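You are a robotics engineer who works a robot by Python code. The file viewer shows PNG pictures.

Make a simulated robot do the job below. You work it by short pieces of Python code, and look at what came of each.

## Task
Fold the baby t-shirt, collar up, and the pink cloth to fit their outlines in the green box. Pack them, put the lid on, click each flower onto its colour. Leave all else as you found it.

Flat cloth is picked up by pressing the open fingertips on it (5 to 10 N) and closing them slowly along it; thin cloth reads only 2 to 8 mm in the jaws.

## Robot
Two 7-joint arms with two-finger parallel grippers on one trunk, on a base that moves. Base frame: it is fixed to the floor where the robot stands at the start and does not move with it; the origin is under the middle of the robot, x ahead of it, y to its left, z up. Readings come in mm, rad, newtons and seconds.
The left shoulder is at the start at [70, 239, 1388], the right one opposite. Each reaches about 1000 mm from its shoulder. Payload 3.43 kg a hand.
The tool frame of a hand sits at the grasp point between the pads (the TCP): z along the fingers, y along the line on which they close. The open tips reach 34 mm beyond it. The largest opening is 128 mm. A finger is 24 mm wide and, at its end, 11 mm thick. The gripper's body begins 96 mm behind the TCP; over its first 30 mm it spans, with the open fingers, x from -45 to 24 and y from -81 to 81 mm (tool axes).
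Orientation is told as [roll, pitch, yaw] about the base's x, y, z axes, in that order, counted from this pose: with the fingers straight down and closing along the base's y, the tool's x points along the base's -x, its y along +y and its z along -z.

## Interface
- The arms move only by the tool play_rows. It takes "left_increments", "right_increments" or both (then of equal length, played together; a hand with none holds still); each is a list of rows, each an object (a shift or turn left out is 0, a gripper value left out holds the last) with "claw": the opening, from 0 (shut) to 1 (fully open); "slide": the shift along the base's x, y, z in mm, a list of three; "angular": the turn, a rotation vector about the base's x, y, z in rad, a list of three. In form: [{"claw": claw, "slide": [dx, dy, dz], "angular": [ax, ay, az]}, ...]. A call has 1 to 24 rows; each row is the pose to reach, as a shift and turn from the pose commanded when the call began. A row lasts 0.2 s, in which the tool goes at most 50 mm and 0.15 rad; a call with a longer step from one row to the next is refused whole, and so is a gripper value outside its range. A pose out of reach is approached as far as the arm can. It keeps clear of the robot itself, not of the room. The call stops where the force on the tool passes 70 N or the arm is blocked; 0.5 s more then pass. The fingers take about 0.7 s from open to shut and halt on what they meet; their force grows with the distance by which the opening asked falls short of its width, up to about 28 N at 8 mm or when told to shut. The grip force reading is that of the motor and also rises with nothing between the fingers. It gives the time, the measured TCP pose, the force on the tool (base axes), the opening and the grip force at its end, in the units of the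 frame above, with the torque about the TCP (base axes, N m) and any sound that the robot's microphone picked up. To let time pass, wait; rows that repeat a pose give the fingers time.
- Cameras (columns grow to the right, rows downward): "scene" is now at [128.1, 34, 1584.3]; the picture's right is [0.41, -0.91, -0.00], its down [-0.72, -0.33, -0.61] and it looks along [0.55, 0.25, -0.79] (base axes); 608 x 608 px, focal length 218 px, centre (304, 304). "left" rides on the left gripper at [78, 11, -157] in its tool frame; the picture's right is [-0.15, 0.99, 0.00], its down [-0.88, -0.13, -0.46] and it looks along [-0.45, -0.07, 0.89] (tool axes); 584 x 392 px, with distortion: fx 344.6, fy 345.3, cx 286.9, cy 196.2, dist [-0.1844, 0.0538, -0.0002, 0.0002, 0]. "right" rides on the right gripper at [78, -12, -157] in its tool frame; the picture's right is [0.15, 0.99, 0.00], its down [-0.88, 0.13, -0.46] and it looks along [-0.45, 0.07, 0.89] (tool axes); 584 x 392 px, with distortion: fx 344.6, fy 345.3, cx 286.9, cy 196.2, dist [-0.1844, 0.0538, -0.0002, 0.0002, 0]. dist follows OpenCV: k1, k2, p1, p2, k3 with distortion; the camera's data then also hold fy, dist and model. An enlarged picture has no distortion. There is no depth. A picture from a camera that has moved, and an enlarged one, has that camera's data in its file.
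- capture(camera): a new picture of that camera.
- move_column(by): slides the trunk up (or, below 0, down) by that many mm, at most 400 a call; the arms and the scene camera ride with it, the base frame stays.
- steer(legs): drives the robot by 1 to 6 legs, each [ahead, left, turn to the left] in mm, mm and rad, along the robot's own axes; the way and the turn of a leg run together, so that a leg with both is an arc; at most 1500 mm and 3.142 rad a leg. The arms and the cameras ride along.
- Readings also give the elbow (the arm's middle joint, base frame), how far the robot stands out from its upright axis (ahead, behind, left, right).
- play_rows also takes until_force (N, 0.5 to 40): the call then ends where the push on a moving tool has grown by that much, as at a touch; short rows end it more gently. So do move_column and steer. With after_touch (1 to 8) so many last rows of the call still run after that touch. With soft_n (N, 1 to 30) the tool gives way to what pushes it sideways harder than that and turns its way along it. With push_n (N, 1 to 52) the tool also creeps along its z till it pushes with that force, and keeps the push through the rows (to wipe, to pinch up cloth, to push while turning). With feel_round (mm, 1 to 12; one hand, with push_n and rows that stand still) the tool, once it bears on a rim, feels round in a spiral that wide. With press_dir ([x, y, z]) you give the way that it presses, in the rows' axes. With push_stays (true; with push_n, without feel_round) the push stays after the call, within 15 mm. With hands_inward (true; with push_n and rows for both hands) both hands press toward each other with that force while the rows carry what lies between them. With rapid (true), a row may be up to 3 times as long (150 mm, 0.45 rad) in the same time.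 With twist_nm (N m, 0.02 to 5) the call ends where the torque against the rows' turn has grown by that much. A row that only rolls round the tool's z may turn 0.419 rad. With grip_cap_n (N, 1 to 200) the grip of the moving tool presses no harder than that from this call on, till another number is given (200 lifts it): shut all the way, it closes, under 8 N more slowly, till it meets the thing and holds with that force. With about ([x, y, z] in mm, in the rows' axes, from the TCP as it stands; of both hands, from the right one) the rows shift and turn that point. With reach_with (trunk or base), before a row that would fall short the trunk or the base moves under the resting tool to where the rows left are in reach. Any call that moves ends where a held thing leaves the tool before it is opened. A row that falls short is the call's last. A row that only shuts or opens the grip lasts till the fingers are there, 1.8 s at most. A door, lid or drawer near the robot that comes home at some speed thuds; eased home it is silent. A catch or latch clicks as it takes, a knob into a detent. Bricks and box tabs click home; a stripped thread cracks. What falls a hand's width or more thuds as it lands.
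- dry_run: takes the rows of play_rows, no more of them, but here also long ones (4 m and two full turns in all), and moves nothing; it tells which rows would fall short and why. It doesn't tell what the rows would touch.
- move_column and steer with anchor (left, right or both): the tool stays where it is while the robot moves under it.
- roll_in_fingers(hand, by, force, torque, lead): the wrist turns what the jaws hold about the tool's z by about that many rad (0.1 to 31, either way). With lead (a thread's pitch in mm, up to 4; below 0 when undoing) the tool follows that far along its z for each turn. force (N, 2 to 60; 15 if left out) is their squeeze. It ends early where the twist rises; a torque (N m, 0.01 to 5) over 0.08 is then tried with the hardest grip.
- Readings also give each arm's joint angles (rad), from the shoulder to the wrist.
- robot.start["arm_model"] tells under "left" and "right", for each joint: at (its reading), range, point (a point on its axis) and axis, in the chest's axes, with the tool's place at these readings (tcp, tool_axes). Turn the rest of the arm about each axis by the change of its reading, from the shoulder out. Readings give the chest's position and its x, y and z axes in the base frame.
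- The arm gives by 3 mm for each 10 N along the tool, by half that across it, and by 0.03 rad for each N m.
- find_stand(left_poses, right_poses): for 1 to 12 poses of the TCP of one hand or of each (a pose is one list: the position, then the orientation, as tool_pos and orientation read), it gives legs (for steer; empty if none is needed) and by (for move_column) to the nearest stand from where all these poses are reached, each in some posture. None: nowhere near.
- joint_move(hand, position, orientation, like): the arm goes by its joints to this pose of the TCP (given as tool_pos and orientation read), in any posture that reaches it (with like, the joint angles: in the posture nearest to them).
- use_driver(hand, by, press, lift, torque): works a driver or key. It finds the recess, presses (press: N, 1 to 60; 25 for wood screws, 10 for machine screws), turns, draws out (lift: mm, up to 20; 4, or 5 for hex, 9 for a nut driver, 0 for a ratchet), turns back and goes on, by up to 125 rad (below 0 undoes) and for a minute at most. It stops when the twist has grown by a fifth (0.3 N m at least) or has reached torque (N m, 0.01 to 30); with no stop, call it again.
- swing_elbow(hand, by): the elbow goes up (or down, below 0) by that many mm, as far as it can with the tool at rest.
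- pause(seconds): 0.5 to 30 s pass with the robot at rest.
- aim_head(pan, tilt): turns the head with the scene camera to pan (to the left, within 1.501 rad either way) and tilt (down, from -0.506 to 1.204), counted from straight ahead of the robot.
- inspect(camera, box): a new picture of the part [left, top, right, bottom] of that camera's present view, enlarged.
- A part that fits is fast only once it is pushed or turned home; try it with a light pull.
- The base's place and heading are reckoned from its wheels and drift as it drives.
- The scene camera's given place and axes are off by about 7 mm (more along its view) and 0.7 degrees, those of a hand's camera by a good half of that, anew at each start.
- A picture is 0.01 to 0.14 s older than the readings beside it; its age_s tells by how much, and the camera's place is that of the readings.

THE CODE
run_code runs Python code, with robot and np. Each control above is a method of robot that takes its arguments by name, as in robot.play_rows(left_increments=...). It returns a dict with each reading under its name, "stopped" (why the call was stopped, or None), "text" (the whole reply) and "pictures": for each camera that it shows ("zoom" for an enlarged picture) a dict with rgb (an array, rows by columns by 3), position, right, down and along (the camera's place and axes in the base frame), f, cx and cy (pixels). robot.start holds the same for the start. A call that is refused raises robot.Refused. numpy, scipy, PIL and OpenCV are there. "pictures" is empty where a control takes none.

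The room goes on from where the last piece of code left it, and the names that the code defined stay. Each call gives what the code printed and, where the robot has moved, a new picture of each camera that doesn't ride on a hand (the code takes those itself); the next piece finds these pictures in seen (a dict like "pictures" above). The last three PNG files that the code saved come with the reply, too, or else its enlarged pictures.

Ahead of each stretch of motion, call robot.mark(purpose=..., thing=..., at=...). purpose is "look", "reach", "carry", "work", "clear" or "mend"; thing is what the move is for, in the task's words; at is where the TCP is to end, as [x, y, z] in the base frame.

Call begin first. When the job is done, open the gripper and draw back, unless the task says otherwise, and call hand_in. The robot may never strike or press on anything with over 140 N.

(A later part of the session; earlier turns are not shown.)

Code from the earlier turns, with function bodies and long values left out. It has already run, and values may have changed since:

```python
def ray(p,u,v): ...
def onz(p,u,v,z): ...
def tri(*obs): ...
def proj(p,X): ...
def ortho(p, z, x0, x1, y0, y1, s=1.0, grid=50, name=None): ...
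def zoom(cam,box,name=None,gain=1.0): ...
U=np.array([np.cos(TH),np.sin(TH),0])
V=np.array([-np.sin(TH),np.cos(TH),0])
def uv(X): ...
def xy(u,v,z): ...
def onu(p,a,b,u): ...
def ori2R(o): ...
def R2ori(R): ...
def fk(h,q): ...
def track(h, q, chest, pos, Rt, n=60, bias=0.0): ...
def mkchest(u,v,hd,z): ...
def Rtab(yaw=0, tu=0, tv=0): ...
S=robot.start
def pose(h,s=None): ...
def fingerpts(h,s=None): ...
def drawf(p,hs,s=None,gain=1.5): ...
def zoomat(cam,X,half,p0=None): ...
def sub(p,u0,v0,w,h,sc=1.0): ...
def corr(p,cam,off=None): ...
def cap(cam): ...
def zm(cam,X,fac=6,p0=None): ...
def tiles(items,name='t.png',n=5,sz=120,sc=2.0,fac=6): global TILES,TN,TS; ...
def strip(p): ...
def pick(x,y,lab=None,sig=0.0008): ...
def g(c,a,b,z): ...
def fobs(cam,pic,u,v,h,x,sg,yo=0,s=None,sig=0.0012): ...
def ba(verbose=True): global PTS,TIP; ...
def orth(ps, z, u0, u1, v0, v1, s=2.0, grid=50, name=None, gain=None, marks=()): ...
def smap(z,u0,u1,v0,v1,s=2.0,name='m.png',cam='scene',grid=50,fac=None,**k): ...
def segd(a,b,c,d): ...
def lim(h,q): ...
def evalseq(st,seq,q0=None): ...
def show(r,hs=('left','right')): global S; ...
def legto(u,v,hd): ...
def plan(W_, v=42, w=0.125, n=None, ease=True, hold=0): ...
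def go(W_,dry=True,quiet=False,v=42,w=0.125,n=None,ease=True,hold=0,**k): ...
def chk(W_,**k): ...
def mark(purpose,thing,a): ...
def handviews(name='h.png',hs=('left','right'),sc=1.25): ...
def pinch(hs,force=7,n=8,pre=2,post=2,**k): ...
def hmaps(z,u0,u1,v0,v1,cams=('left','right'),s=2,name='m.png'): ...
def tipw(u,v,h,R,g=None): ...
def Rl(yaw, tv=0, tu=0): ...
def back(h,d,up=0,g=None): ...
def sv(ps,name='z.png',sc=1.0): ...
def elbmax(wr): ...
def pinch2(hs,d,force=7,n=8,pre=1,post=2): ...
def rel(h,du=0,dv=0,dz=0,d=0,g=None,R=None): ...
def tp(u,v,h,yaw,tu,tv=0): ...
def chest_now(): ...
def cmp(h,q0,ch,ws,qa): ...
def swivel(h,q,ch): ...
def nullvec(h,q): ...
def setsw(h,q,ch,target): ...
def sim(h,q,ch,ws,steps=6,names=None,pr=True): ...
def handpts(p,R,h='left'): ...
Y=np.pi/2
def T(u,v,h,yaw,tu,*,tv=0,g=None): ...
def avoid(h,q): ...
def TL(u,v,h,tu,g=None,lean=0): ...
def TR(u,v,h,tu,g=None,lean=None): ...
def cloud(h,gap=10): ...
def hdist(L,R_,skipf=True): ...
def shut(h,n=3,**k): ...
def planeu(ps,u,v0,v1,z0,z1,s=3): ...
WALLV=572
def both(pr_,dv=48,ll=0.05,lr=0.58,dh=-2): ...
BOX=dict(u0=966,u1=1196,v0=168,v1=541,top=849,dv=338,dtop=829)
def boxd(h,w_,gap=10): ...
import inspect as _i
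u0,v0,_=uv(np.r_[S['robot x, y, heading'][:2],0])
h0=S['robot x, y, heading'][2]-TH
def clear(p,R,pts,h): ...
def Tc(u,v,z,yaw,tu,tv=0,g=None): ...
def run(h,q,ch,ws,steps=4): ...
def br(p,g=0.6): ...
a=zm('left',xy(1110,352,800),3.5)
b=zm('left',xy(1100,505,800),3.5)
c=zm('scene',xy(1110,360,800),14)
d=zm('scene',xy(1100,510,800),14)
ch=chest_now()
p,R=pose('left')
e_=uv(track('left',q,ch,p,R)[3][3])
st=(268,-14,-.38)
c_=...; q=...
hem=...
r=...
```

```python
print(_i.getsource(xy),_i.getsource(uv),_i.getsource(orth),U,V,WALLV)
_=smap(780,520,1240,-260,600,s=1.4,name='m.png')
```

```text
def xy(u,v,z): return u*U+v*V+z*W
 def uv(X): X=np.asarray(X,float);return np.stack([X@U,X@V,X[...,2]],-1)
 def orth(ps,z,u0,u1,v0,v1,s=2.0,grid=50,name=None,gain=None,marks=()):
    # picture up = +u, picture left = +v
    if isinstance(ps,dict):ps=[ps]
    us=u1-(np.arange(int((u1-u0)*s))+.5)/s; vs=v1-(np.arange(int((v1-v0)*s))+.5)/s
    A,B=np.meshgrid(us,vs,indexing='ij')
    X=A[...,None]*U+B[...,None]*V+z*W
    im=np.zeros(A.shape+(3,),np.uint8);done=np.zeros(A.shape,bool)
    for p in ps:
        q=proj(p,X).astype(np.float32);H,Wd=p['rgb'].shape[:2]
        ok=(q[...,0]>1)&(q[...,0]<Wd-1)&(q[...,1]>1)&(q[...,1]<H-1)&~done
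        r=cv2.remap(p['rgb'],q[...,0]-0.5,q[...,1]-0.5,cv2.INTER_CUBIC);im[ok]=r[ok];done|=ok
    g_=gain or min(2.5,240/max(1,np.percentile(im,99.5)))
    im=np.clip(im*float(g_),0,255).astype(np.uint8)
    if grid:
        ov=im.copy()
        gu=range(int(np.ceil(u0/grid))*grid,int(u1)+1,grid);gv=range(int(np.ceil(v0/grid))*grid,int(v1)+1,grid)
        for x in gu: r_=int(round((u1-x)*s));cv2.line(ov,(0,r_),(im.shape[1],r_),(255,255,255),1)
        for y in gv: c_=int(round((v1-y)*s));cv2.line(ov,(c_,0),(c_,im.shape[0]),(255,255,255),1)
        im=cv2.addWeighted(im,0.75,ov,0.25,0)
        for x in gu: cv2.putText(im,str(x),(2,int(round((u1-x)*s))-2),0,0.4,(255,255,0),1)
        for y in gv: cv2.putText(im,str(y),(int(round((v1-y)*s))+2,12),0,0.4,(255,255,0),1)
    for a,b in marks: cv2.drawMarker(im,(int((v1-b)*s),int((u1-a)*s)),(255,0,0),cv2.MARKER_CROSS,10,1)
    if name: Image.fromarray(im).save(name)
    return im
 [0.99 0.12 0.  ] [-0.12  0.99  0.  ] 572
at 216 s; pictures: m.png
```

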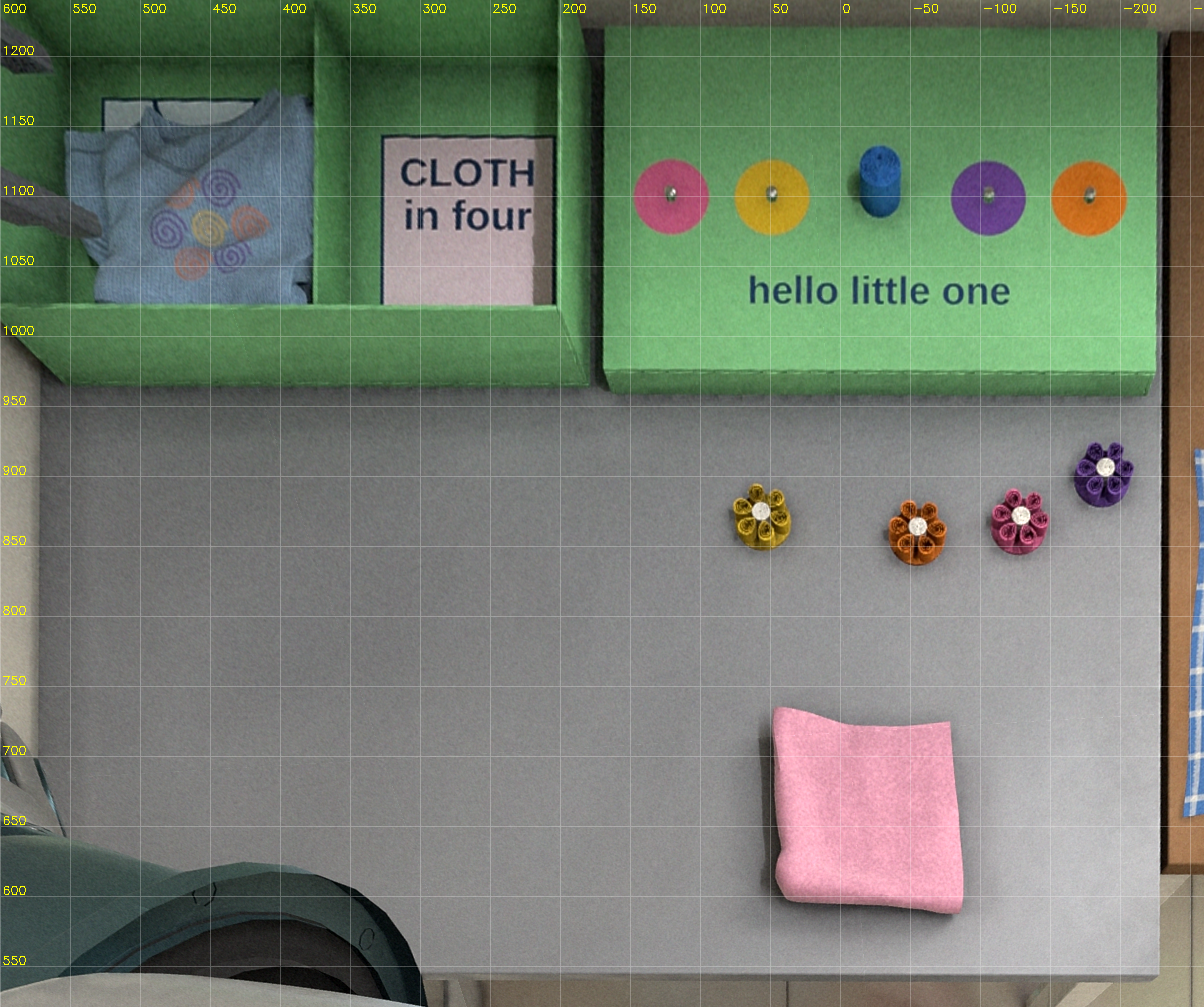

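```python
BOX.update(u0=964,u1=1194,v0=178,v1=552,dv=347);WALLV=580;SHELF=(1012,1127,1150);SHL=431
def clear(p,R,pts,h):
    def ds(X): return np.sqrt(np.clip(SHELF[0]-X[...,0],0,None)**2+np.clip(SHELF[1]-X[...,2],0,None)**2+np.clip(X[...,1]-SHL,0,None)**2)
    hp=handpts(p,R,h);arm=uv(np.array([pts[5]+(pts[3]-pts[5])*t for t in np.linspace(0,1,12)]+[pts[6]]))
    return min(ds(hp).min(),(ds(arm)-62).min()),min(WALLV-hp[:,1].max(),WALLV-arm[:,1].max()-65)
ch=chest_now()
hem=[T(1070,500,72,Y,.5,tv=.07,g=25),T(1115,524,45,Y,.42,tv=.11,g=0),T(1134,531,28,Y,.37,tv=.12,g=0)]
sim('left',S['left_joint angles'],ch,hem+[T(1134,531,10,Y,.37,tv=.12),T(1160,507,10,Y,.37,tv=.12)]);print([boxd('left',w_,w_[2]) for w_ in hem])
```

```text
0       e0/0.00 (6, 0.64) sw 0.61 elb [ 614.  435. 1014.] maxv 445 wr [ 941.  481. 1088.] shelf 33 wall 30 [ 0.22  0.76  0.39  1.36  0.57 -1.37  1.5 ]
1       e0/0.00 (6, 0.73) sw 0.57 elb [ 678.  414. 1050.] maxv 432 wr [1006.  494. 1070.] shelf 21 wall 15 [ 0.46  0.78  0.24  0.99  0.51 -1.28  1.41]
2       e0/0.00 (4, 0.71) sw 0.52 elb [ 716.  395. 1077.] maxv 411 wr [1037.  499. 1058.] shelf 25 wall 10 [ 0.63  0.78  0.16  0.74  0.46 -1.21  1.33]
3       e0/0.00 (4, 0.65) sw 0.51 elb [ 719.  390. 1077.] maxv 394 wr [1037.  499. 1040.] shelf 28 wall 10 [ 0.64  0.77  0.15  0.68  0.46 -1.16  1.31]
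4       e0/0.00 (4, 0.49) sw 0.45 elb [ 748.  366. 1098.] maxv 386 wr [1063.  475. 1040.] shelf 18 wall 34 [ 0.77  0.73  0.1   0.53  0.41 -1.1   1.3 ]
[37, 13, 6]
at 216 s; pictures: none, as the robot has not moved
```

```python
hem=[T(1070,498,72,Y,.5,tv=.08,g=25),T(1115,523,45,Y,.44,tv=.125,g=0),T(1134,531,28,Y,.39,tv=.14,g=0)]
mark('reach','baby t-shirt',hem[-1][0])
go({'left':hem},v=32)
a=zm('left',xy(1130,520,790),2);c=zm('scene',xy(1120,510,810),9)
sv([a,c],'z.png',1.2)
_=hmaps(790,1030,1210,420,580,cams=('scene','left'),s=4)
```

```text
6 rows
t 218.1 stopped: None | base [267.9, 14.5, -0.248] chest z 1302.3
  left [1120.9  524.1  839.3] z-axis [ 0.38  0.14 -0.91] x-axis [ 0.05 -0.99 -0.13] F [ 1.  -0.7 -1.4] gap 0.0 gf 21.7 elb [ 703.  398. 1063.] q [ 0.56  0.77  0.19  0.84  0.45 -1.22  1.37]
  > left joints allow a turn about the tool's z of: [4.712, -2.443]
at 218 s; pictures: scene, z.png, m.png
```

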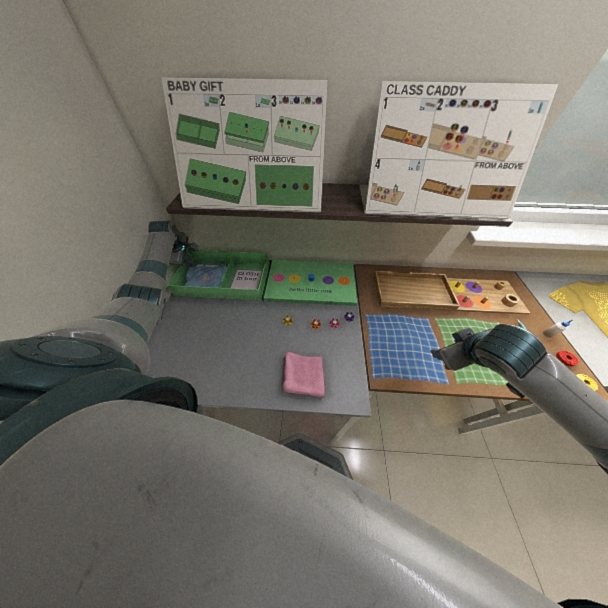

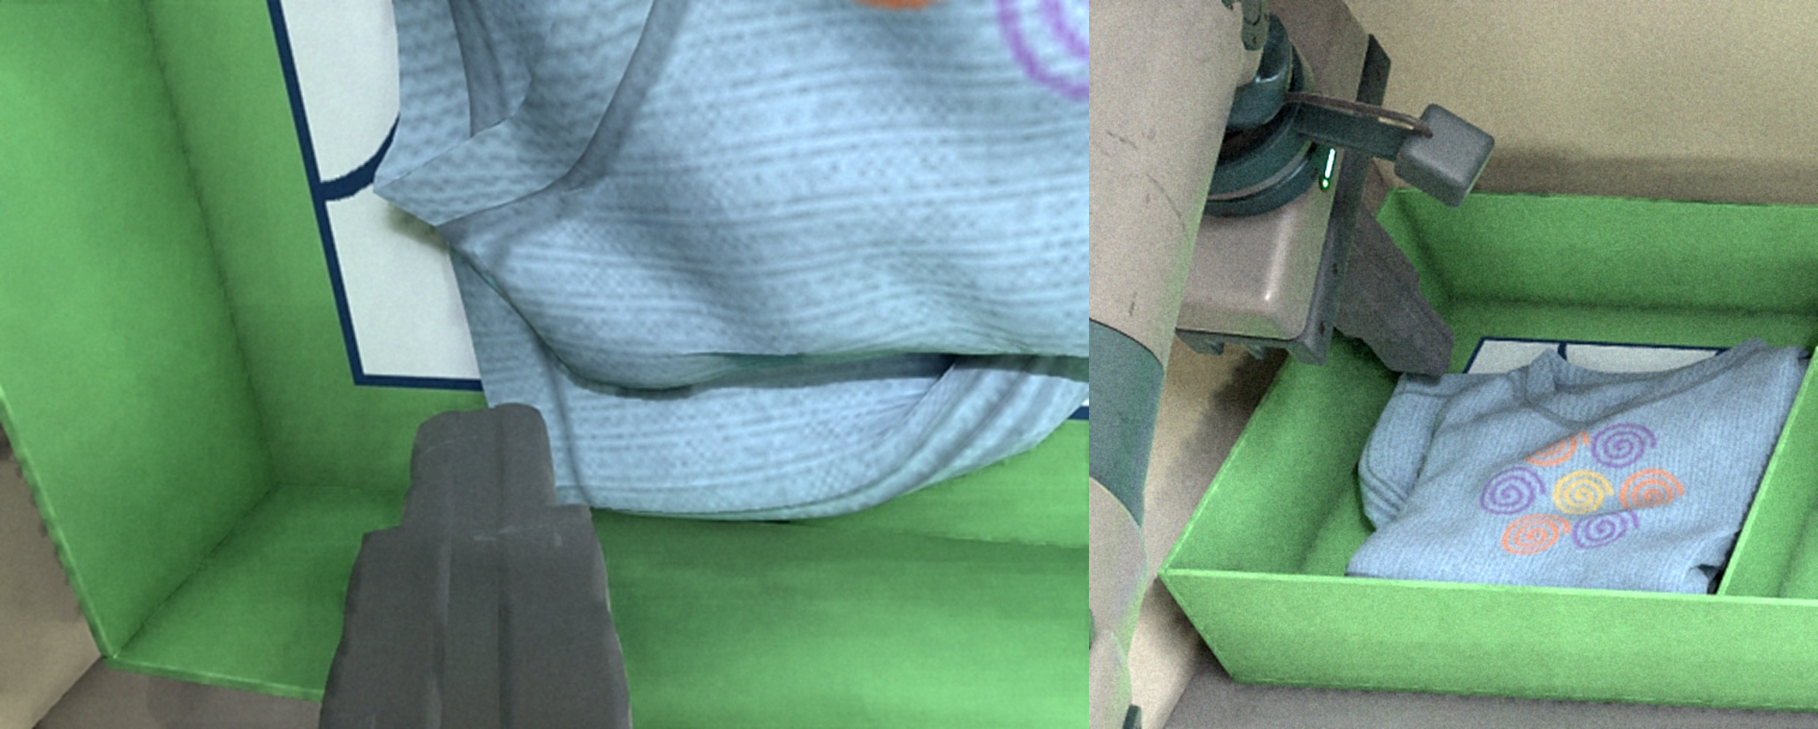

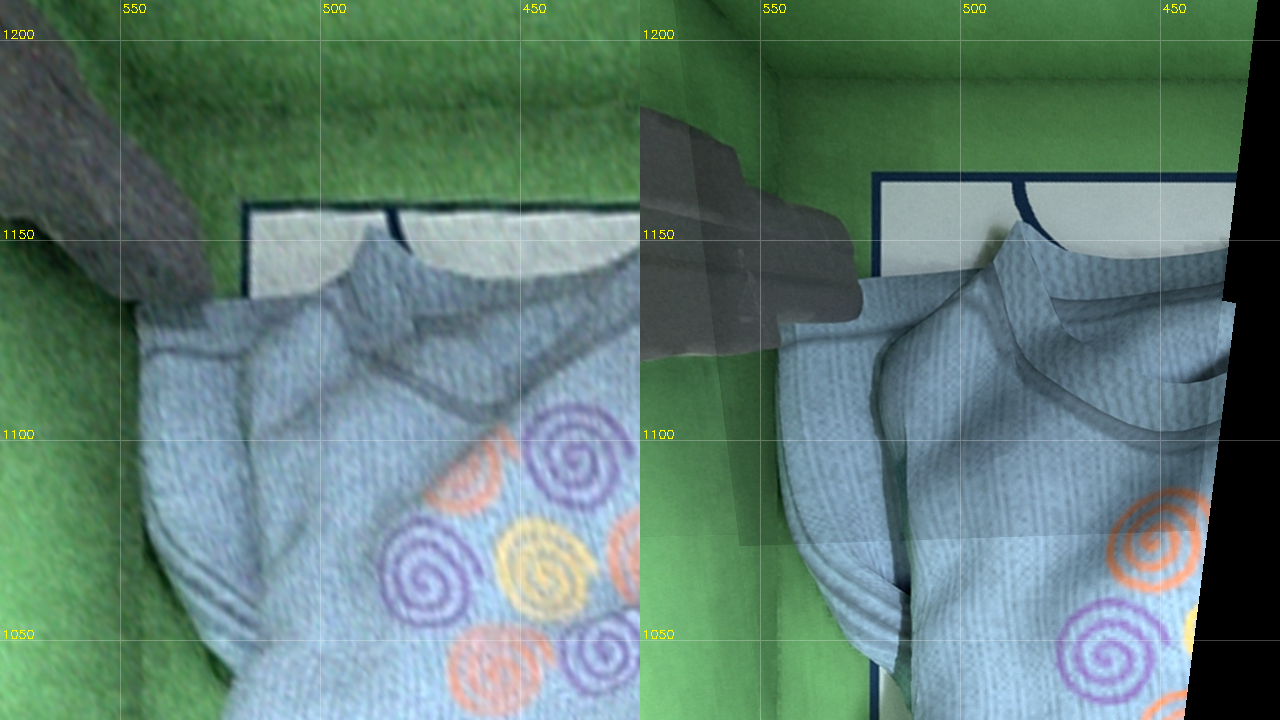

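```python
mark('work','baby t-shirt',T(1136,533,10,Y,.39,tv=.14)[0])
go({'left':[rel('left',2,3,-8),rel('left',2,3.5,-23)]},n=6,ease=False,until_force=3.5)
a=zm('left',xy(1130,520,790),2);c=zm('scene',xy(1120,510,810),9)
sv([a,c],'z.png',1.2)
```

```text
6 rows
t 220.1 stopped: stopped in row 6 (left hand): the force on the tool changed by as much as was asked; the commanded pose now lies on the row's line, as far along as the tool got | base [267.9, 14.5, -0.248] chest z 1302.3
  left [1123.2  527.3  823.2] z-axis [ 0.38  0.14 -0.92] x-axis [ 0.05 -0.99 -0.13] F [ 0.8 -1.   0. ] gap 0.0 gf 22.3 elb [ 709.  393. 1066.] q [ 0.59  0.76  0.18  0.76  0.44 -1.17  1.34]
  > left joints allow a turn about the tool's z of: [4.538, -2.269]
  > stopped in row 6 (left hand): the force on the tool changed by as much as was asked; the commanded pose now lies on the row's line, as far along as the tool got
at 220 s; pictures: scene, z.png
```

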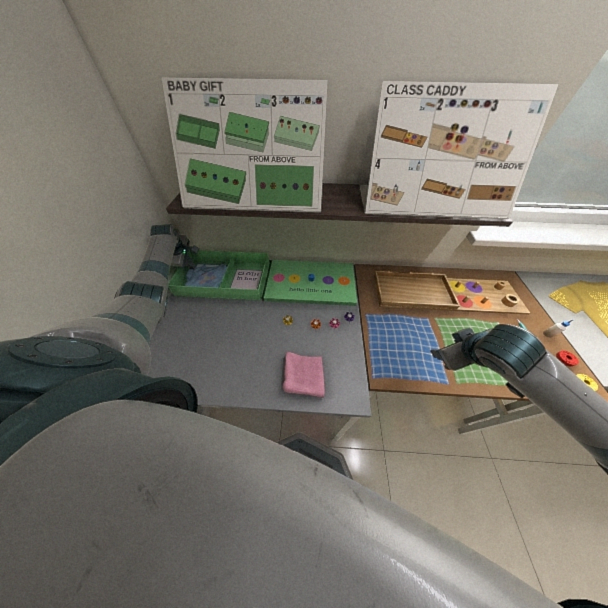

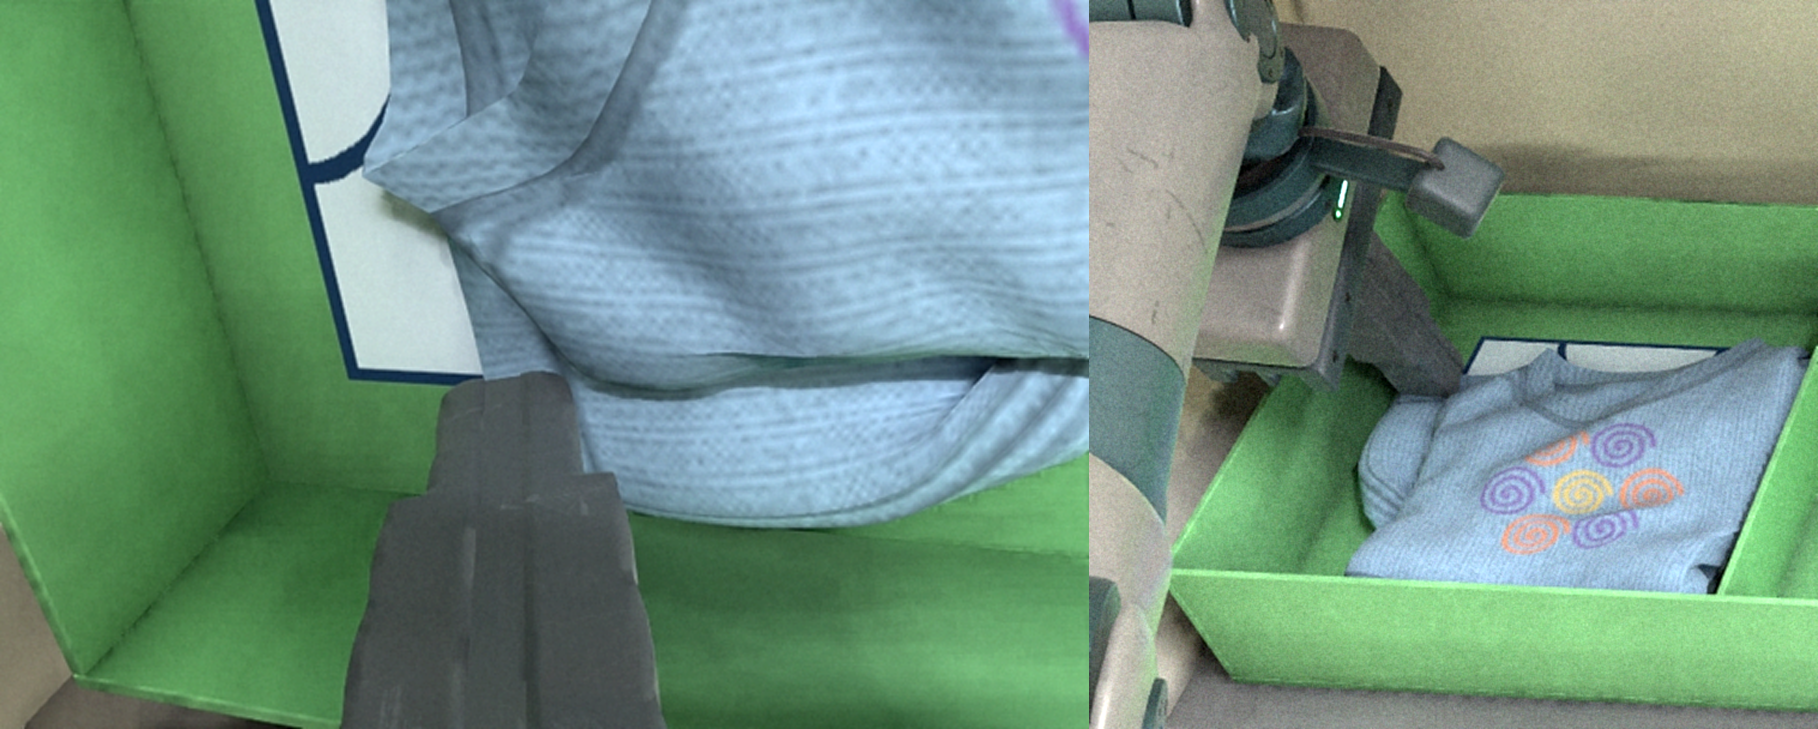

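```python
Wd={'left':[rel('left',0,0,0),rel('left',13,-5,0),rel('left',24,-24,0)]}
mark('work','baby t-shirt',Wd['left'][-1][0])
go(Wd,n=8,ease=False,push_n=3,press_dir=[0,0,-1])
a=zm('left',xy(1130,500,790),1.6);c=zm('scene',xy(1100,470,810),8)
sv([a,c],'z.png',1.2)
_=hmaps(790,980,1210,340,580,cams=('scene','left'),s=3.2)
```

```text
8 rows
t 222.2 stopped: None | base [267.9, 14.6, -0.248] chest z 1302.4
  left [1147.5  504.1  822.8] z-axis [ 0.38  0.14 -0.91] x-axis [ 0.05 -0.99 -0.13] F [-0.1  1.1  2.5] gap 0.0 gf 22.0 elb [ 734.  371. 1080.] q [ 0.7   0.73  0.13  0.65  0.39 -1.12  1.34]
  > left joints allow a turn about the tool's z of: [4.538, -1.92]
at 222 s; pictures: scene, z.png, m.png
```

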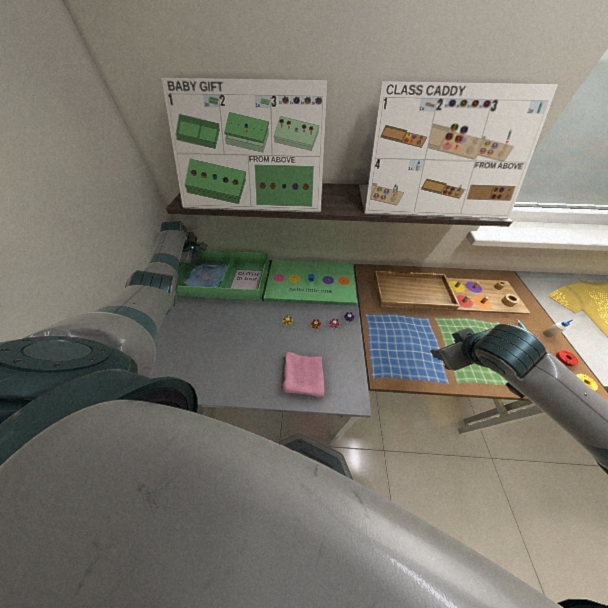

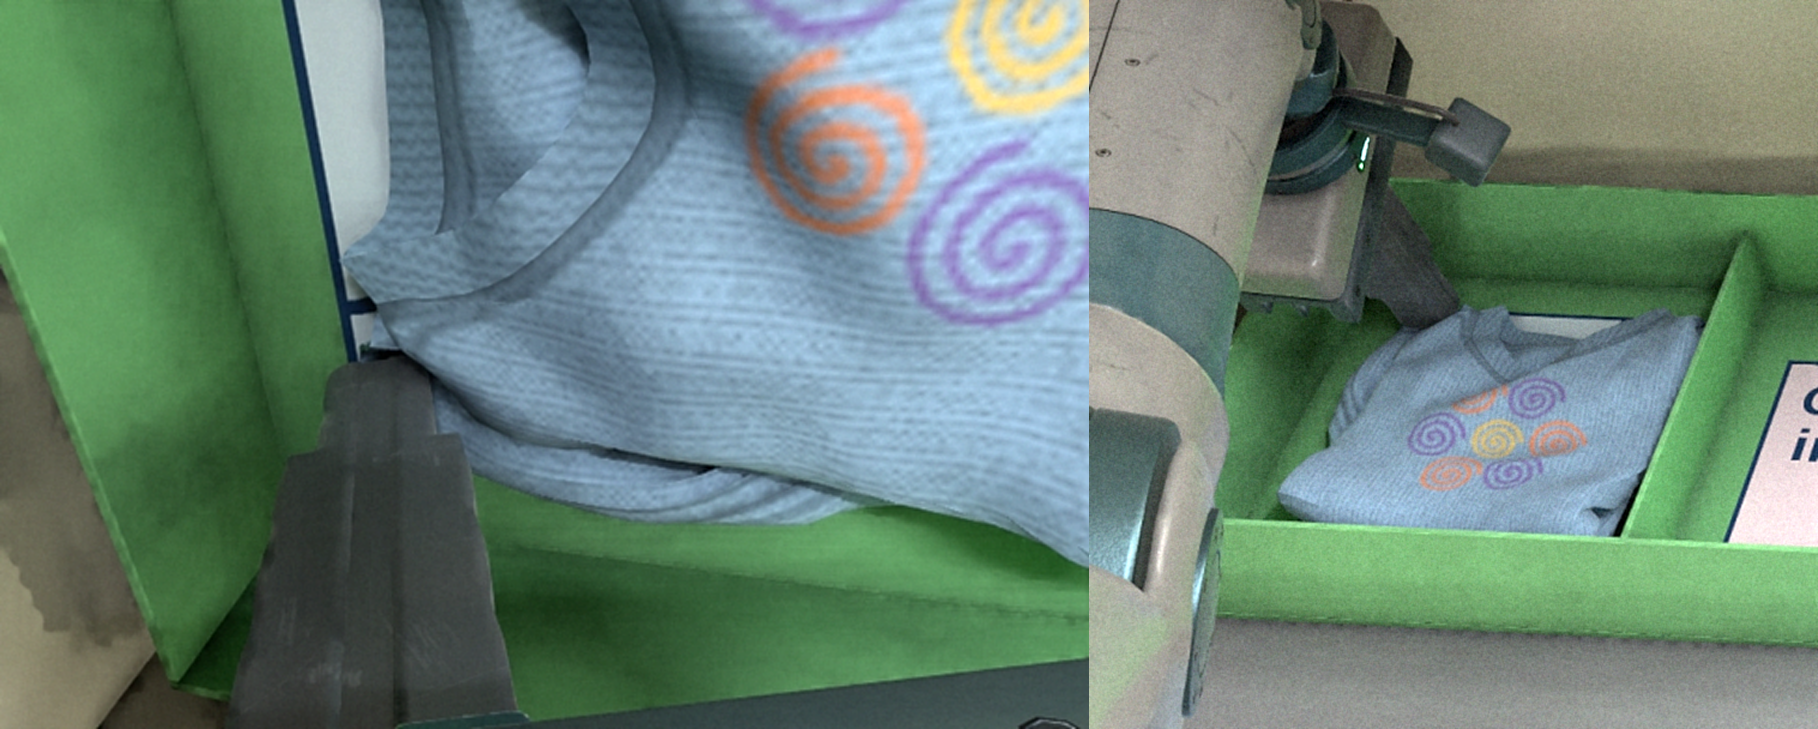

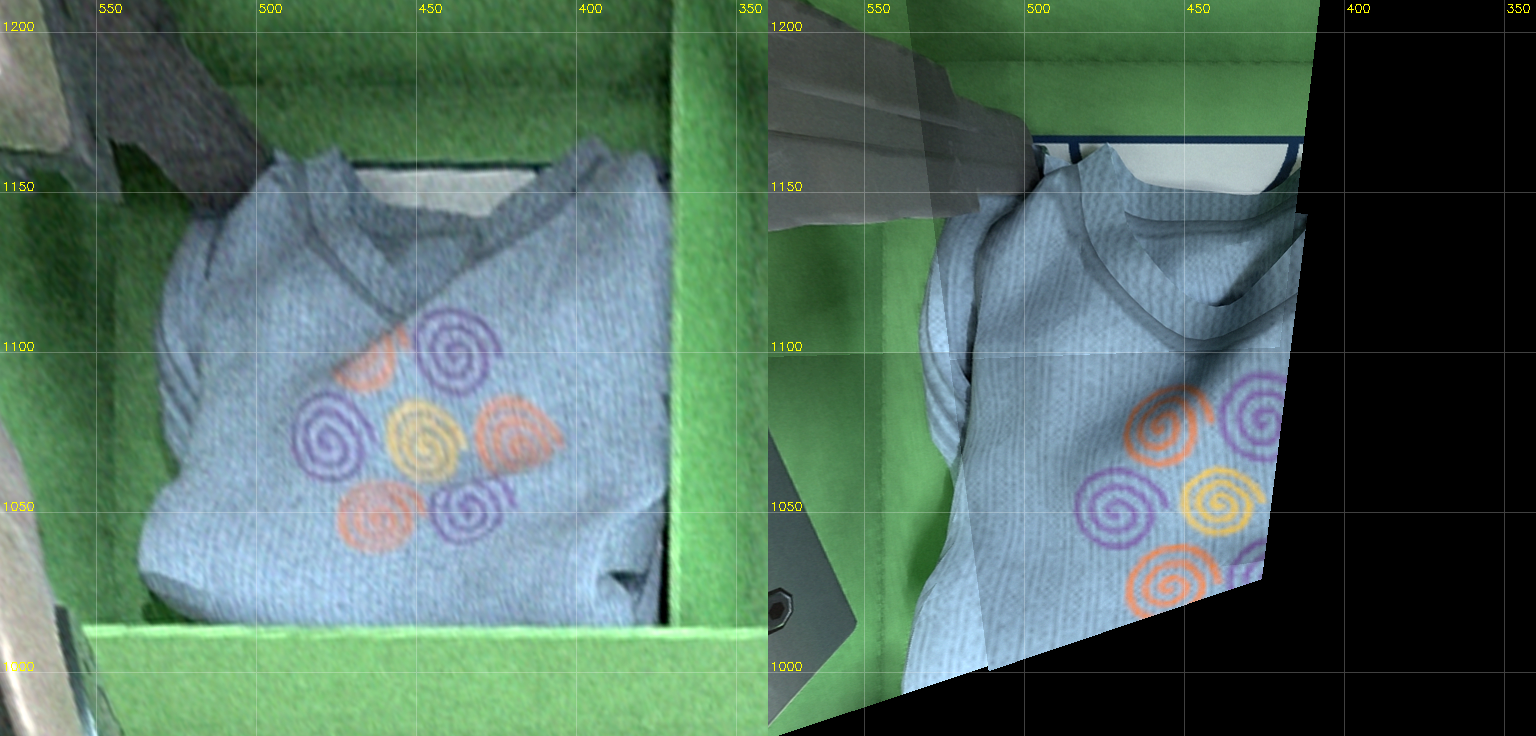

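```python
W3=[rel('left',-3,3,22),T(1135,470,58,Y,.58,tv=0.02),T(1115,400,56,Y,.62,tv=-.12),T(1110,372,45,Y,.58,tv=-.15)]
ch=chest_now();sim('left',S['left_joint angles'],ch,W3+[T(1110,370,15,Y,.5,tv=-.12),T(1110,396,15,Y,.5,tv=-.12)]);print([boxd('left',w_,0) for w_ in W3])
```

```text
0       e0/0.00 (4, 0.67) sw 0.47 elb [ 731.  377. 1082.] maxv 377 wr [1054.  474. 1060.] shelf 8 wall 34 [ 0.69  0.74  0.14  0.71  0.4  -1.17  1.36]
1       e0/0.00 (6, 0.8) sw 0.51 elb [ 658.  399. 1020.] maxv 399 wr [ 987.  465. 1064.] shelf 11 wall 49 [ 0.39  0.71  0.32  1.15  0.55 -1.21  1.42]
2       e0/0.00 (6, 0.76) sw 0.48 elb [630. 387. 990.] maxv 398 wr [ 959.  432. 1054.] shelf 14 wall 83 [ 0.3   0.64  0.37  1.32  0.65 -1.24  1.43]
3       e0/0.00 (6, 0.73) sw 0.47 elb [634. 376. 985.] maxv 385 wr [ 964.  412. 1048.] shelf 28 wall 103 [ 0.31  0.62  0.34  1.33  0.64 -1.28  1.46]
4       e0/0.00 (6, 0.72) sw 0.47 elb [648. 366. 990.] maxv 374 wr [ 982.  402. 1030.] shelf 31 wall 113 [ 0.36  0.61  0.29  1.23  0.59 -1.29  1.47]
5       e0/0.00 (6, 0.73) sw 0.48 elb [649. 377. 997.] maxv 377 wr [ 982.  428. 1030.] shelf 39 wall 87 [ 0.36  0.64  0.31  1.18  0.63 -1.27  1.42]
Traceback (most recent call last):
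  File "code110", line 2, in <module>
    ch=chest_now();sim('left',S['left_joint angles'],ch,W3+[T(1110,370,15,Y,.5,tv=-.12),T(1110,396,15,Y,.5,tv=-.12)]);print([boxd('left',w_,0) for w_ in W3])
                                                                                                                             ~~~~^^^^^^^^^^^^^
  File "code66", line 4, in boxd
    A=uv(xy(*w_[0])+cloud(h,gap+8)@w_[1].T);B=BOX
                                   ^^^^^^^
AttributeError: 'NoneType' object has no attribute 'T'
at 222 s; pictures: none, as the robot has not moved
```

```python
W3=[T(1158,511,32,Y,.45,tv=.13),T(1135,470,53,Y,.6,tv=0.02),T(1115,400,53,Y,.64,tv=-.12),T(1110,374,46,Y,.6,tv=-.15)]
sim('left',S['left_joint angles'],ch,W3);print([boxd('left',w_,0) for w_ in W3])
mark('reach','baby t-shirt',W3[-1][0])
go({'left':W3},v=28)
a=zm('left',xy(1100,400,790),1.2);c=zm('scene',xy(1100,440,810),8)
sv([a,c],'z.png',1.2)
_=hmaps(797,980,1210,320,560,cams=('scene','left'),s=3.2)
```

```text
0       e0/0.00 (4, 0.74) sw 0.48 elb [ 717.  382. 1068.] maxv 382 wr [1042.  476. 1053.] shelf 19 wall 32 [ 0.63  0.74  0.17  0.77  0.43 -1.15  1.37]
1       e0/0.00 (6, 0.83) sw 0.51 elb [ 653.  399. 1016.] maxv 399 wr [ 983.  465. 1056.] shelf 19 wall 49 [ 0.37  0.71  0.33  1.16  0.56 -1.18  1.42]
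2       e0/0.00 (6, 0.79) sw 0.49 elb [625. 387. 987.] maxv 398 wr [ 955.  432. 1048.] shelf 23 wall 83 [ 0.28  0.64  0.37  1.33  0.65 -1.22  1.43]
3       e0/0.00 (6, 0.75) sw 0.48 elb [629. 378. 984.] maxv 386 wr [ 959.  414. 1046.] shelf 34 wall 101 [ 0.29  0.62  0.35  1.34  0.65 -1.26  1.46]
[19, 43, 36, 13]
7 rows
t 224.1 stopped: None | base [267.9, 14.6, -0.248] chest z 1302.3
  left [1089.7  377.9  852.1] z-axis [ 0.56 -0.15 -0.82] x-axis [-0.09 -0.99  0.13] F [ 0.2 -0.4 -2.6] gap 0.0 gf 22.1 elb [626. 377. 980.] q [ 0.28  0.61  0.37  1.36  0.65 -1.27  1.45]
  > left joints allow a turn about the tool's z of: [5.061, -3.316]
at 224 s; pictures: scene, z.png, m.png
```

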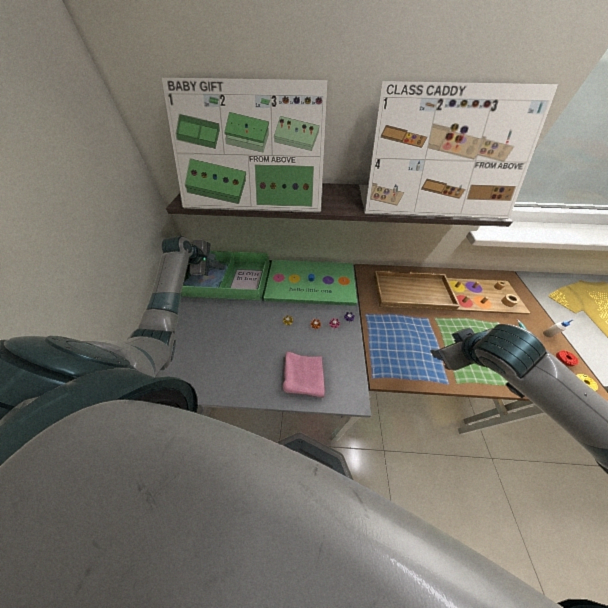

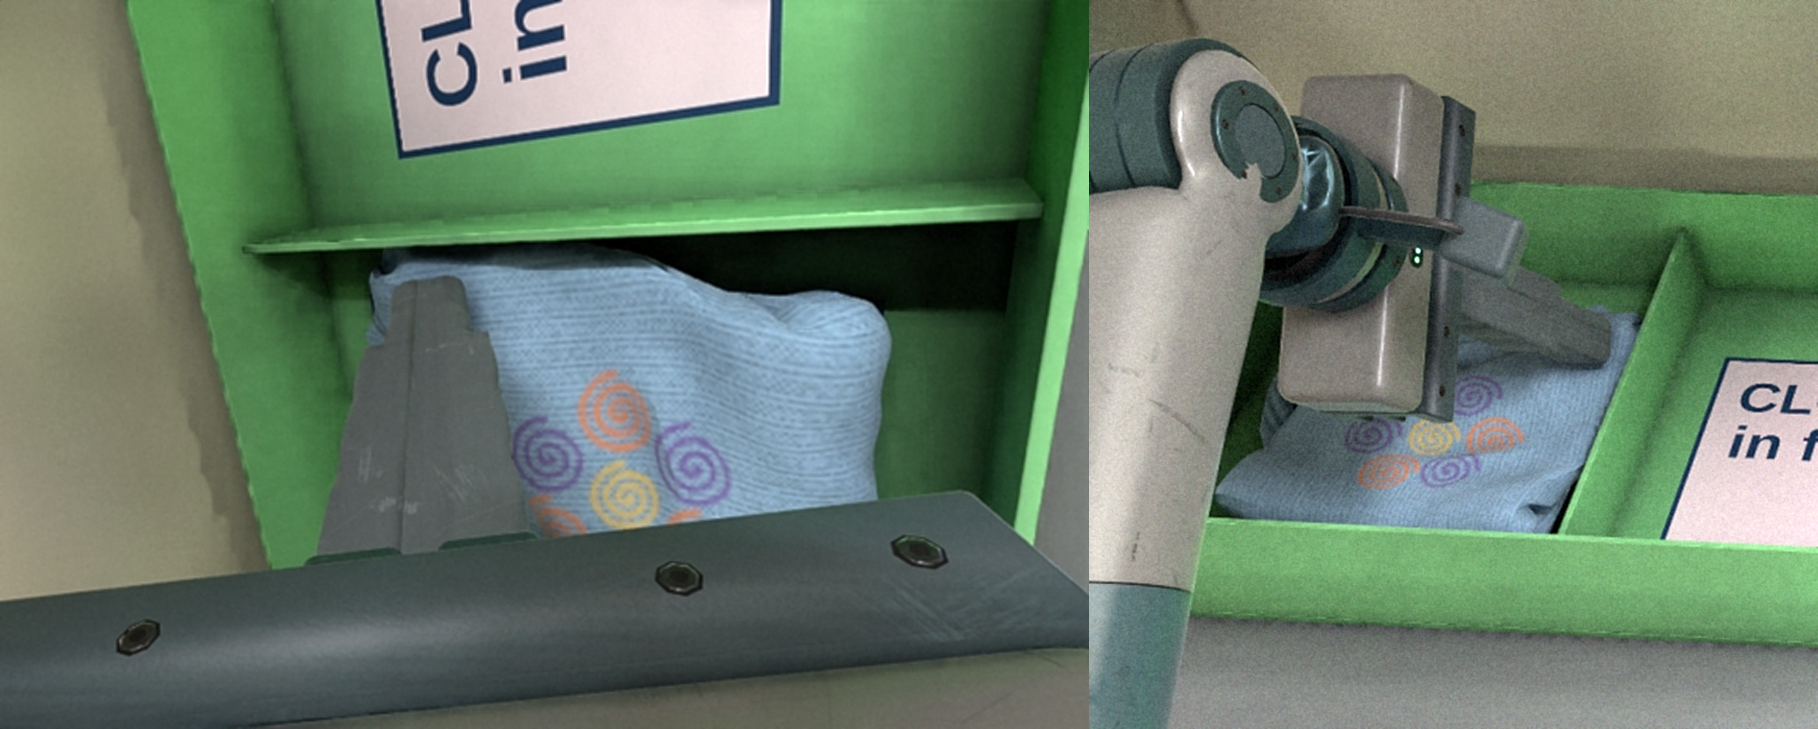

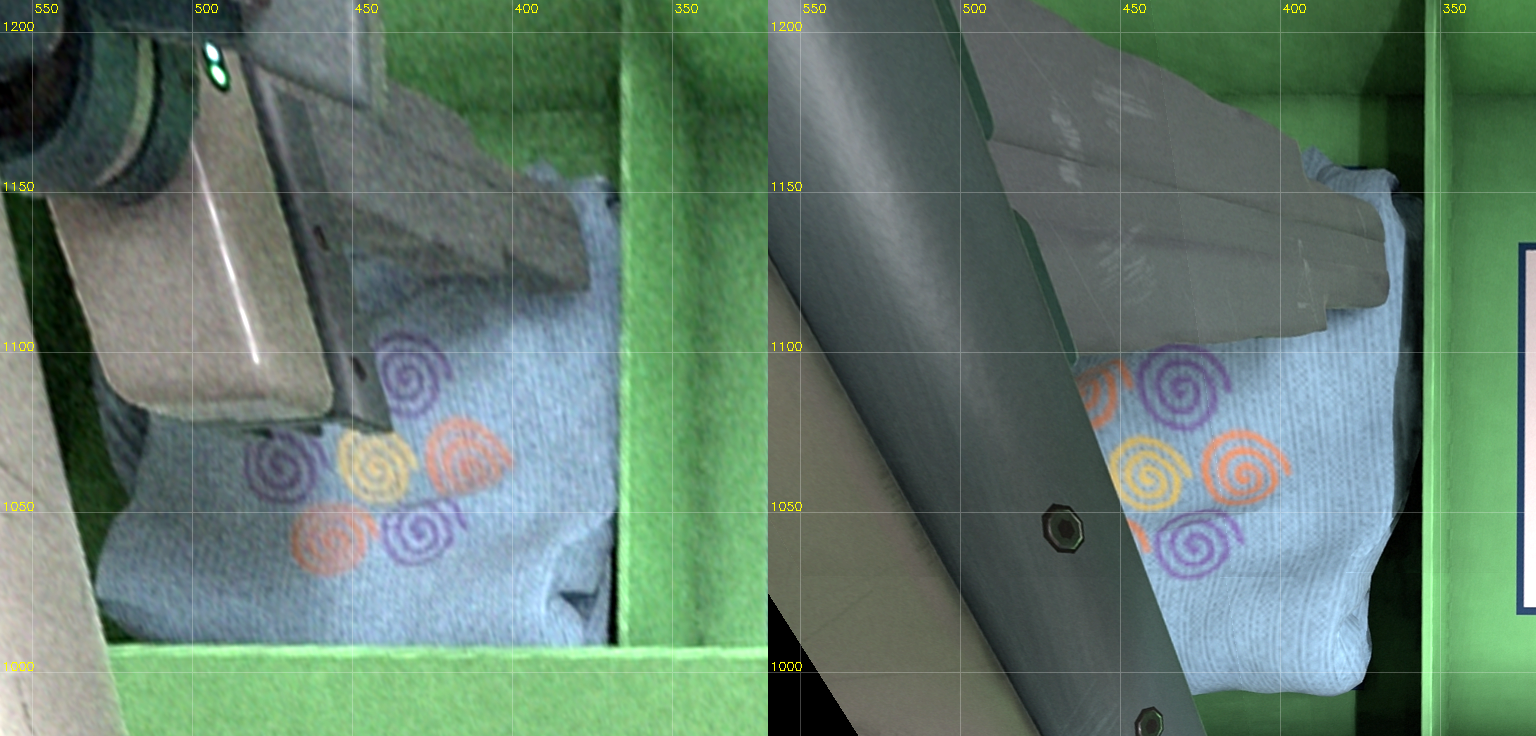

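```python
W4=[T(1113,371,32,Y,.55,tv=-.1),T(1113,370,8,Y,.55,tv=-.1)]
print([boxd('left',w_,0) for w_ in W4])
mark('work','baby t-shirt',T(1113,395,16,Y,.55,tv=-.1)[0])
go({'left':W4},n=8,ease=False,until_force=3.5)
h_=uv(pose('left')[0]+34*pose('left')[1][:,2]);print('tips',h_.round(1))
if S['stopped'] and h_[2]<806:
    go({'left':[rel('left',0,0,0),rel('left',0,24,0)]},n=7,ease=False,push_n=3,press_dir=[0,0,-1])
a=zm('left',xy(1100,400,790),1.2);c=zm('scene',xy(1100,440,810),8)
sv([a,c],'z.png',1.2)
_=hmaps(797,980,1210,320,560,cams=('scene','left'),s=3.2)
```

```text
[10, 9]
8 rows
t 226.4 stopped: stopped in row 8 (left hand): the force on the tool changed by as much as was asked; the commanded pose now lies on the row's line, as far along as the tool got | base [267.9, 14.5, -0.248] chest z 1302.4
  left [1095.7  374.1  827.3] z-axis [ 0.52 -0.1  -0.85] x-axis [-0.05 -1.    0.08] F [-0.1 -0.7 -0.5] gap 0.0 gf 21.8 elb [636. 366. 981.] q [ 0.32  0.59  0.32  1.29  0.57 -1.26  1.48]
  > left joints allow a turn about the tool's z of: [5.061, -3.316]
  > stopped in row 8 (left hand): the force on the tool changed by as much as was asked; the commanded pose now lies on the row's line, as far along as the tool got
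tips [1113.4  370.7  798.5]
7 rows
t 228.5 stopped: None | base [267.9, 14.5, -0.248] chest z 1302.5
  left [1095.6  395.4  826. ] z-axis [ 0.53 -0.1  -0.84] x-axis [-0.05 -0.99  0.09] F [ 0.4 -3.6  3.3] gap 0.0 gf 22.3 elb [637. 375. 986.] q [ 0.32  0.62  0.34  1.25  0.6  -1.23  1.43]
  > left joints allow a turn about the tool's z of: [4.887, -3.142]
at 228 s; pictures: scene, z.png, m.png
```

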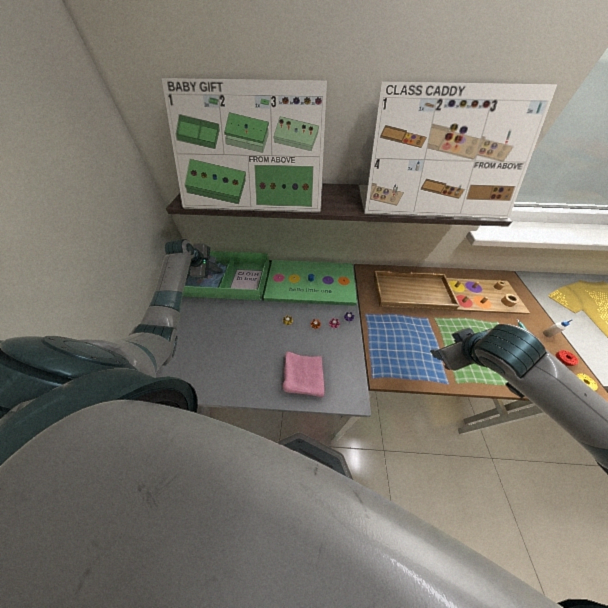

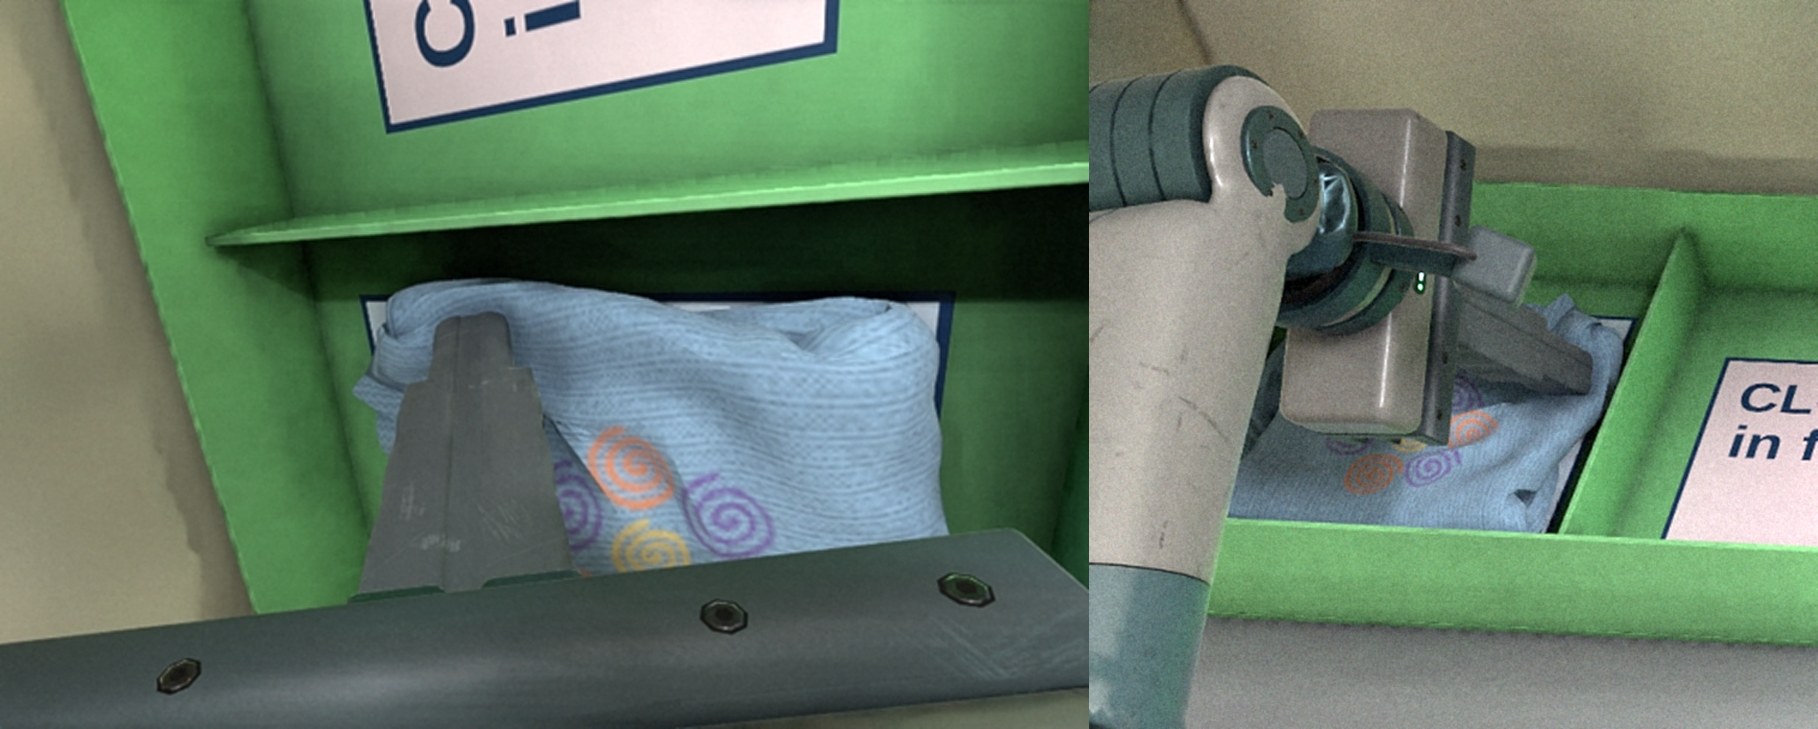

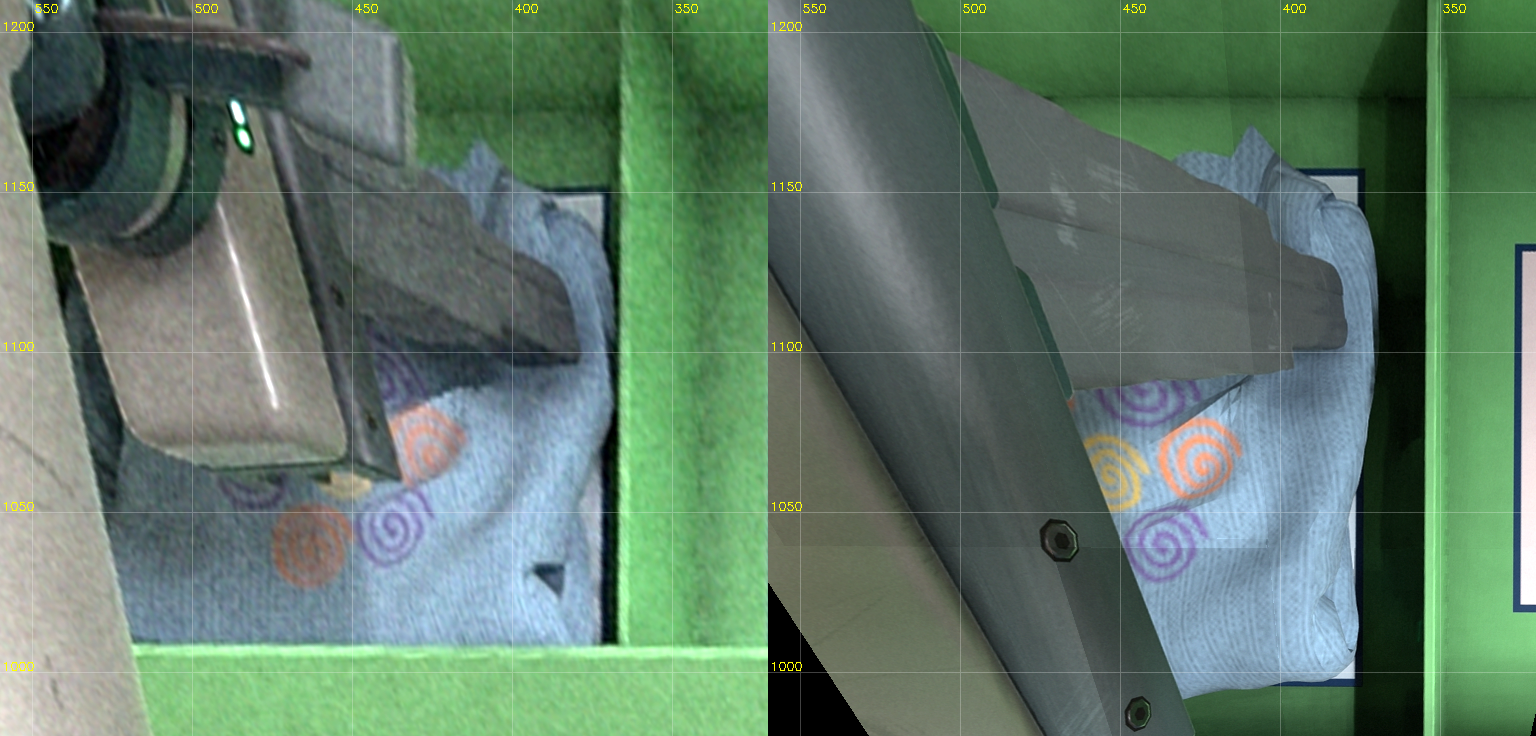

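```python
go({'left':[rel('left',0,6,0)]},n=3,ease=False,push_n=3,press_dir=[0,0,-1])
W5=[T(1108,399,42,Y,.58,tv=-.1),T(1070,430,88,Y,.62,tv=-.03,g=20),T(1025,455,118,Y,.52,tv=0,g=45)]
ch=chest_now();sim('left',S['left_joint angles'],ch,W5);print([boxd('left',w_,0) for w_ in W5])
mark('clear','baby t-shirt',W5[-1][0])
go({'left':W5},v=32)
a=zm('left',xy(1080,440,790),1.3);c=zm('scene',xy(1090,440,810),8)
sv([a,c],'z.png',1.2)
_=hmaps(797,970,1210,330,570,cams=('scene','left'),s=3.2)
```

```text
3 rows
t 229.6 stopped: None | base [267.9, 14.5, -0.248] chest z 1302.5
  left [1095.9  402.1  825.9] z-axis [ 0.53 -0.1  -0.84] x-axis [-0.05 -0.99  0.09] F [ 0.3 -3.7  4.6] gap 0.0 gf 21.4 elb [637. 377. 988.] q [ 0.32  0.62  0.34  1.24  0.61 -1.23  1.42]
  > left joints allow a turn about the tool's z of: [4.887, -3.142]
0       e0/0.00 (6, 0.74) sw 0.48 elb [631. 382. 988.] maxv 382 wr [ 961.  426. 1047.] shelf 33 wall 89 [ 0.3   0.63  0.36  1.31  0.61 -1.26  1.45]
1       e0/0.00 (6, 0.66) sw 0.53 elb [593. 410. 984.] maxv 410 wr [ 913.  438. 1088.] shelf 32 wall 77 [ 0.17  0.66  0.45  1.54  0.59 -1.35  1.53]
2       e0/0.00 (6, 0.47) sw 0.59 elb [581. 438. 999.] maxv 438 wr [ 891.  455. 1132.] shelf 29 wall 60 [ 0.11  0.73  0.5   1.64  0.63 -1.53  1.58]
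[33, 75, 61]
6 rows
t 231.8 stopped: None | base [267.9, 14.5, -0.248] chest z 1302.5
  left [1008.3  456.5  924.8] z-axis [ 0.49  0.01 -0.87] x-axis [ 0.   -1.   -0.01] F [ 0.4 -0.9 -3.2] gap 44.8 gf 0.2 elb [580. 438. 997.] q [ 0.1   0.72  0.51  1.65  0.62 -1.55  1.57]
  > left joints allow a turn about the tool's z of: [5.236, -3.665]
at 232 s; pictures: scene, z.png, m.png
```

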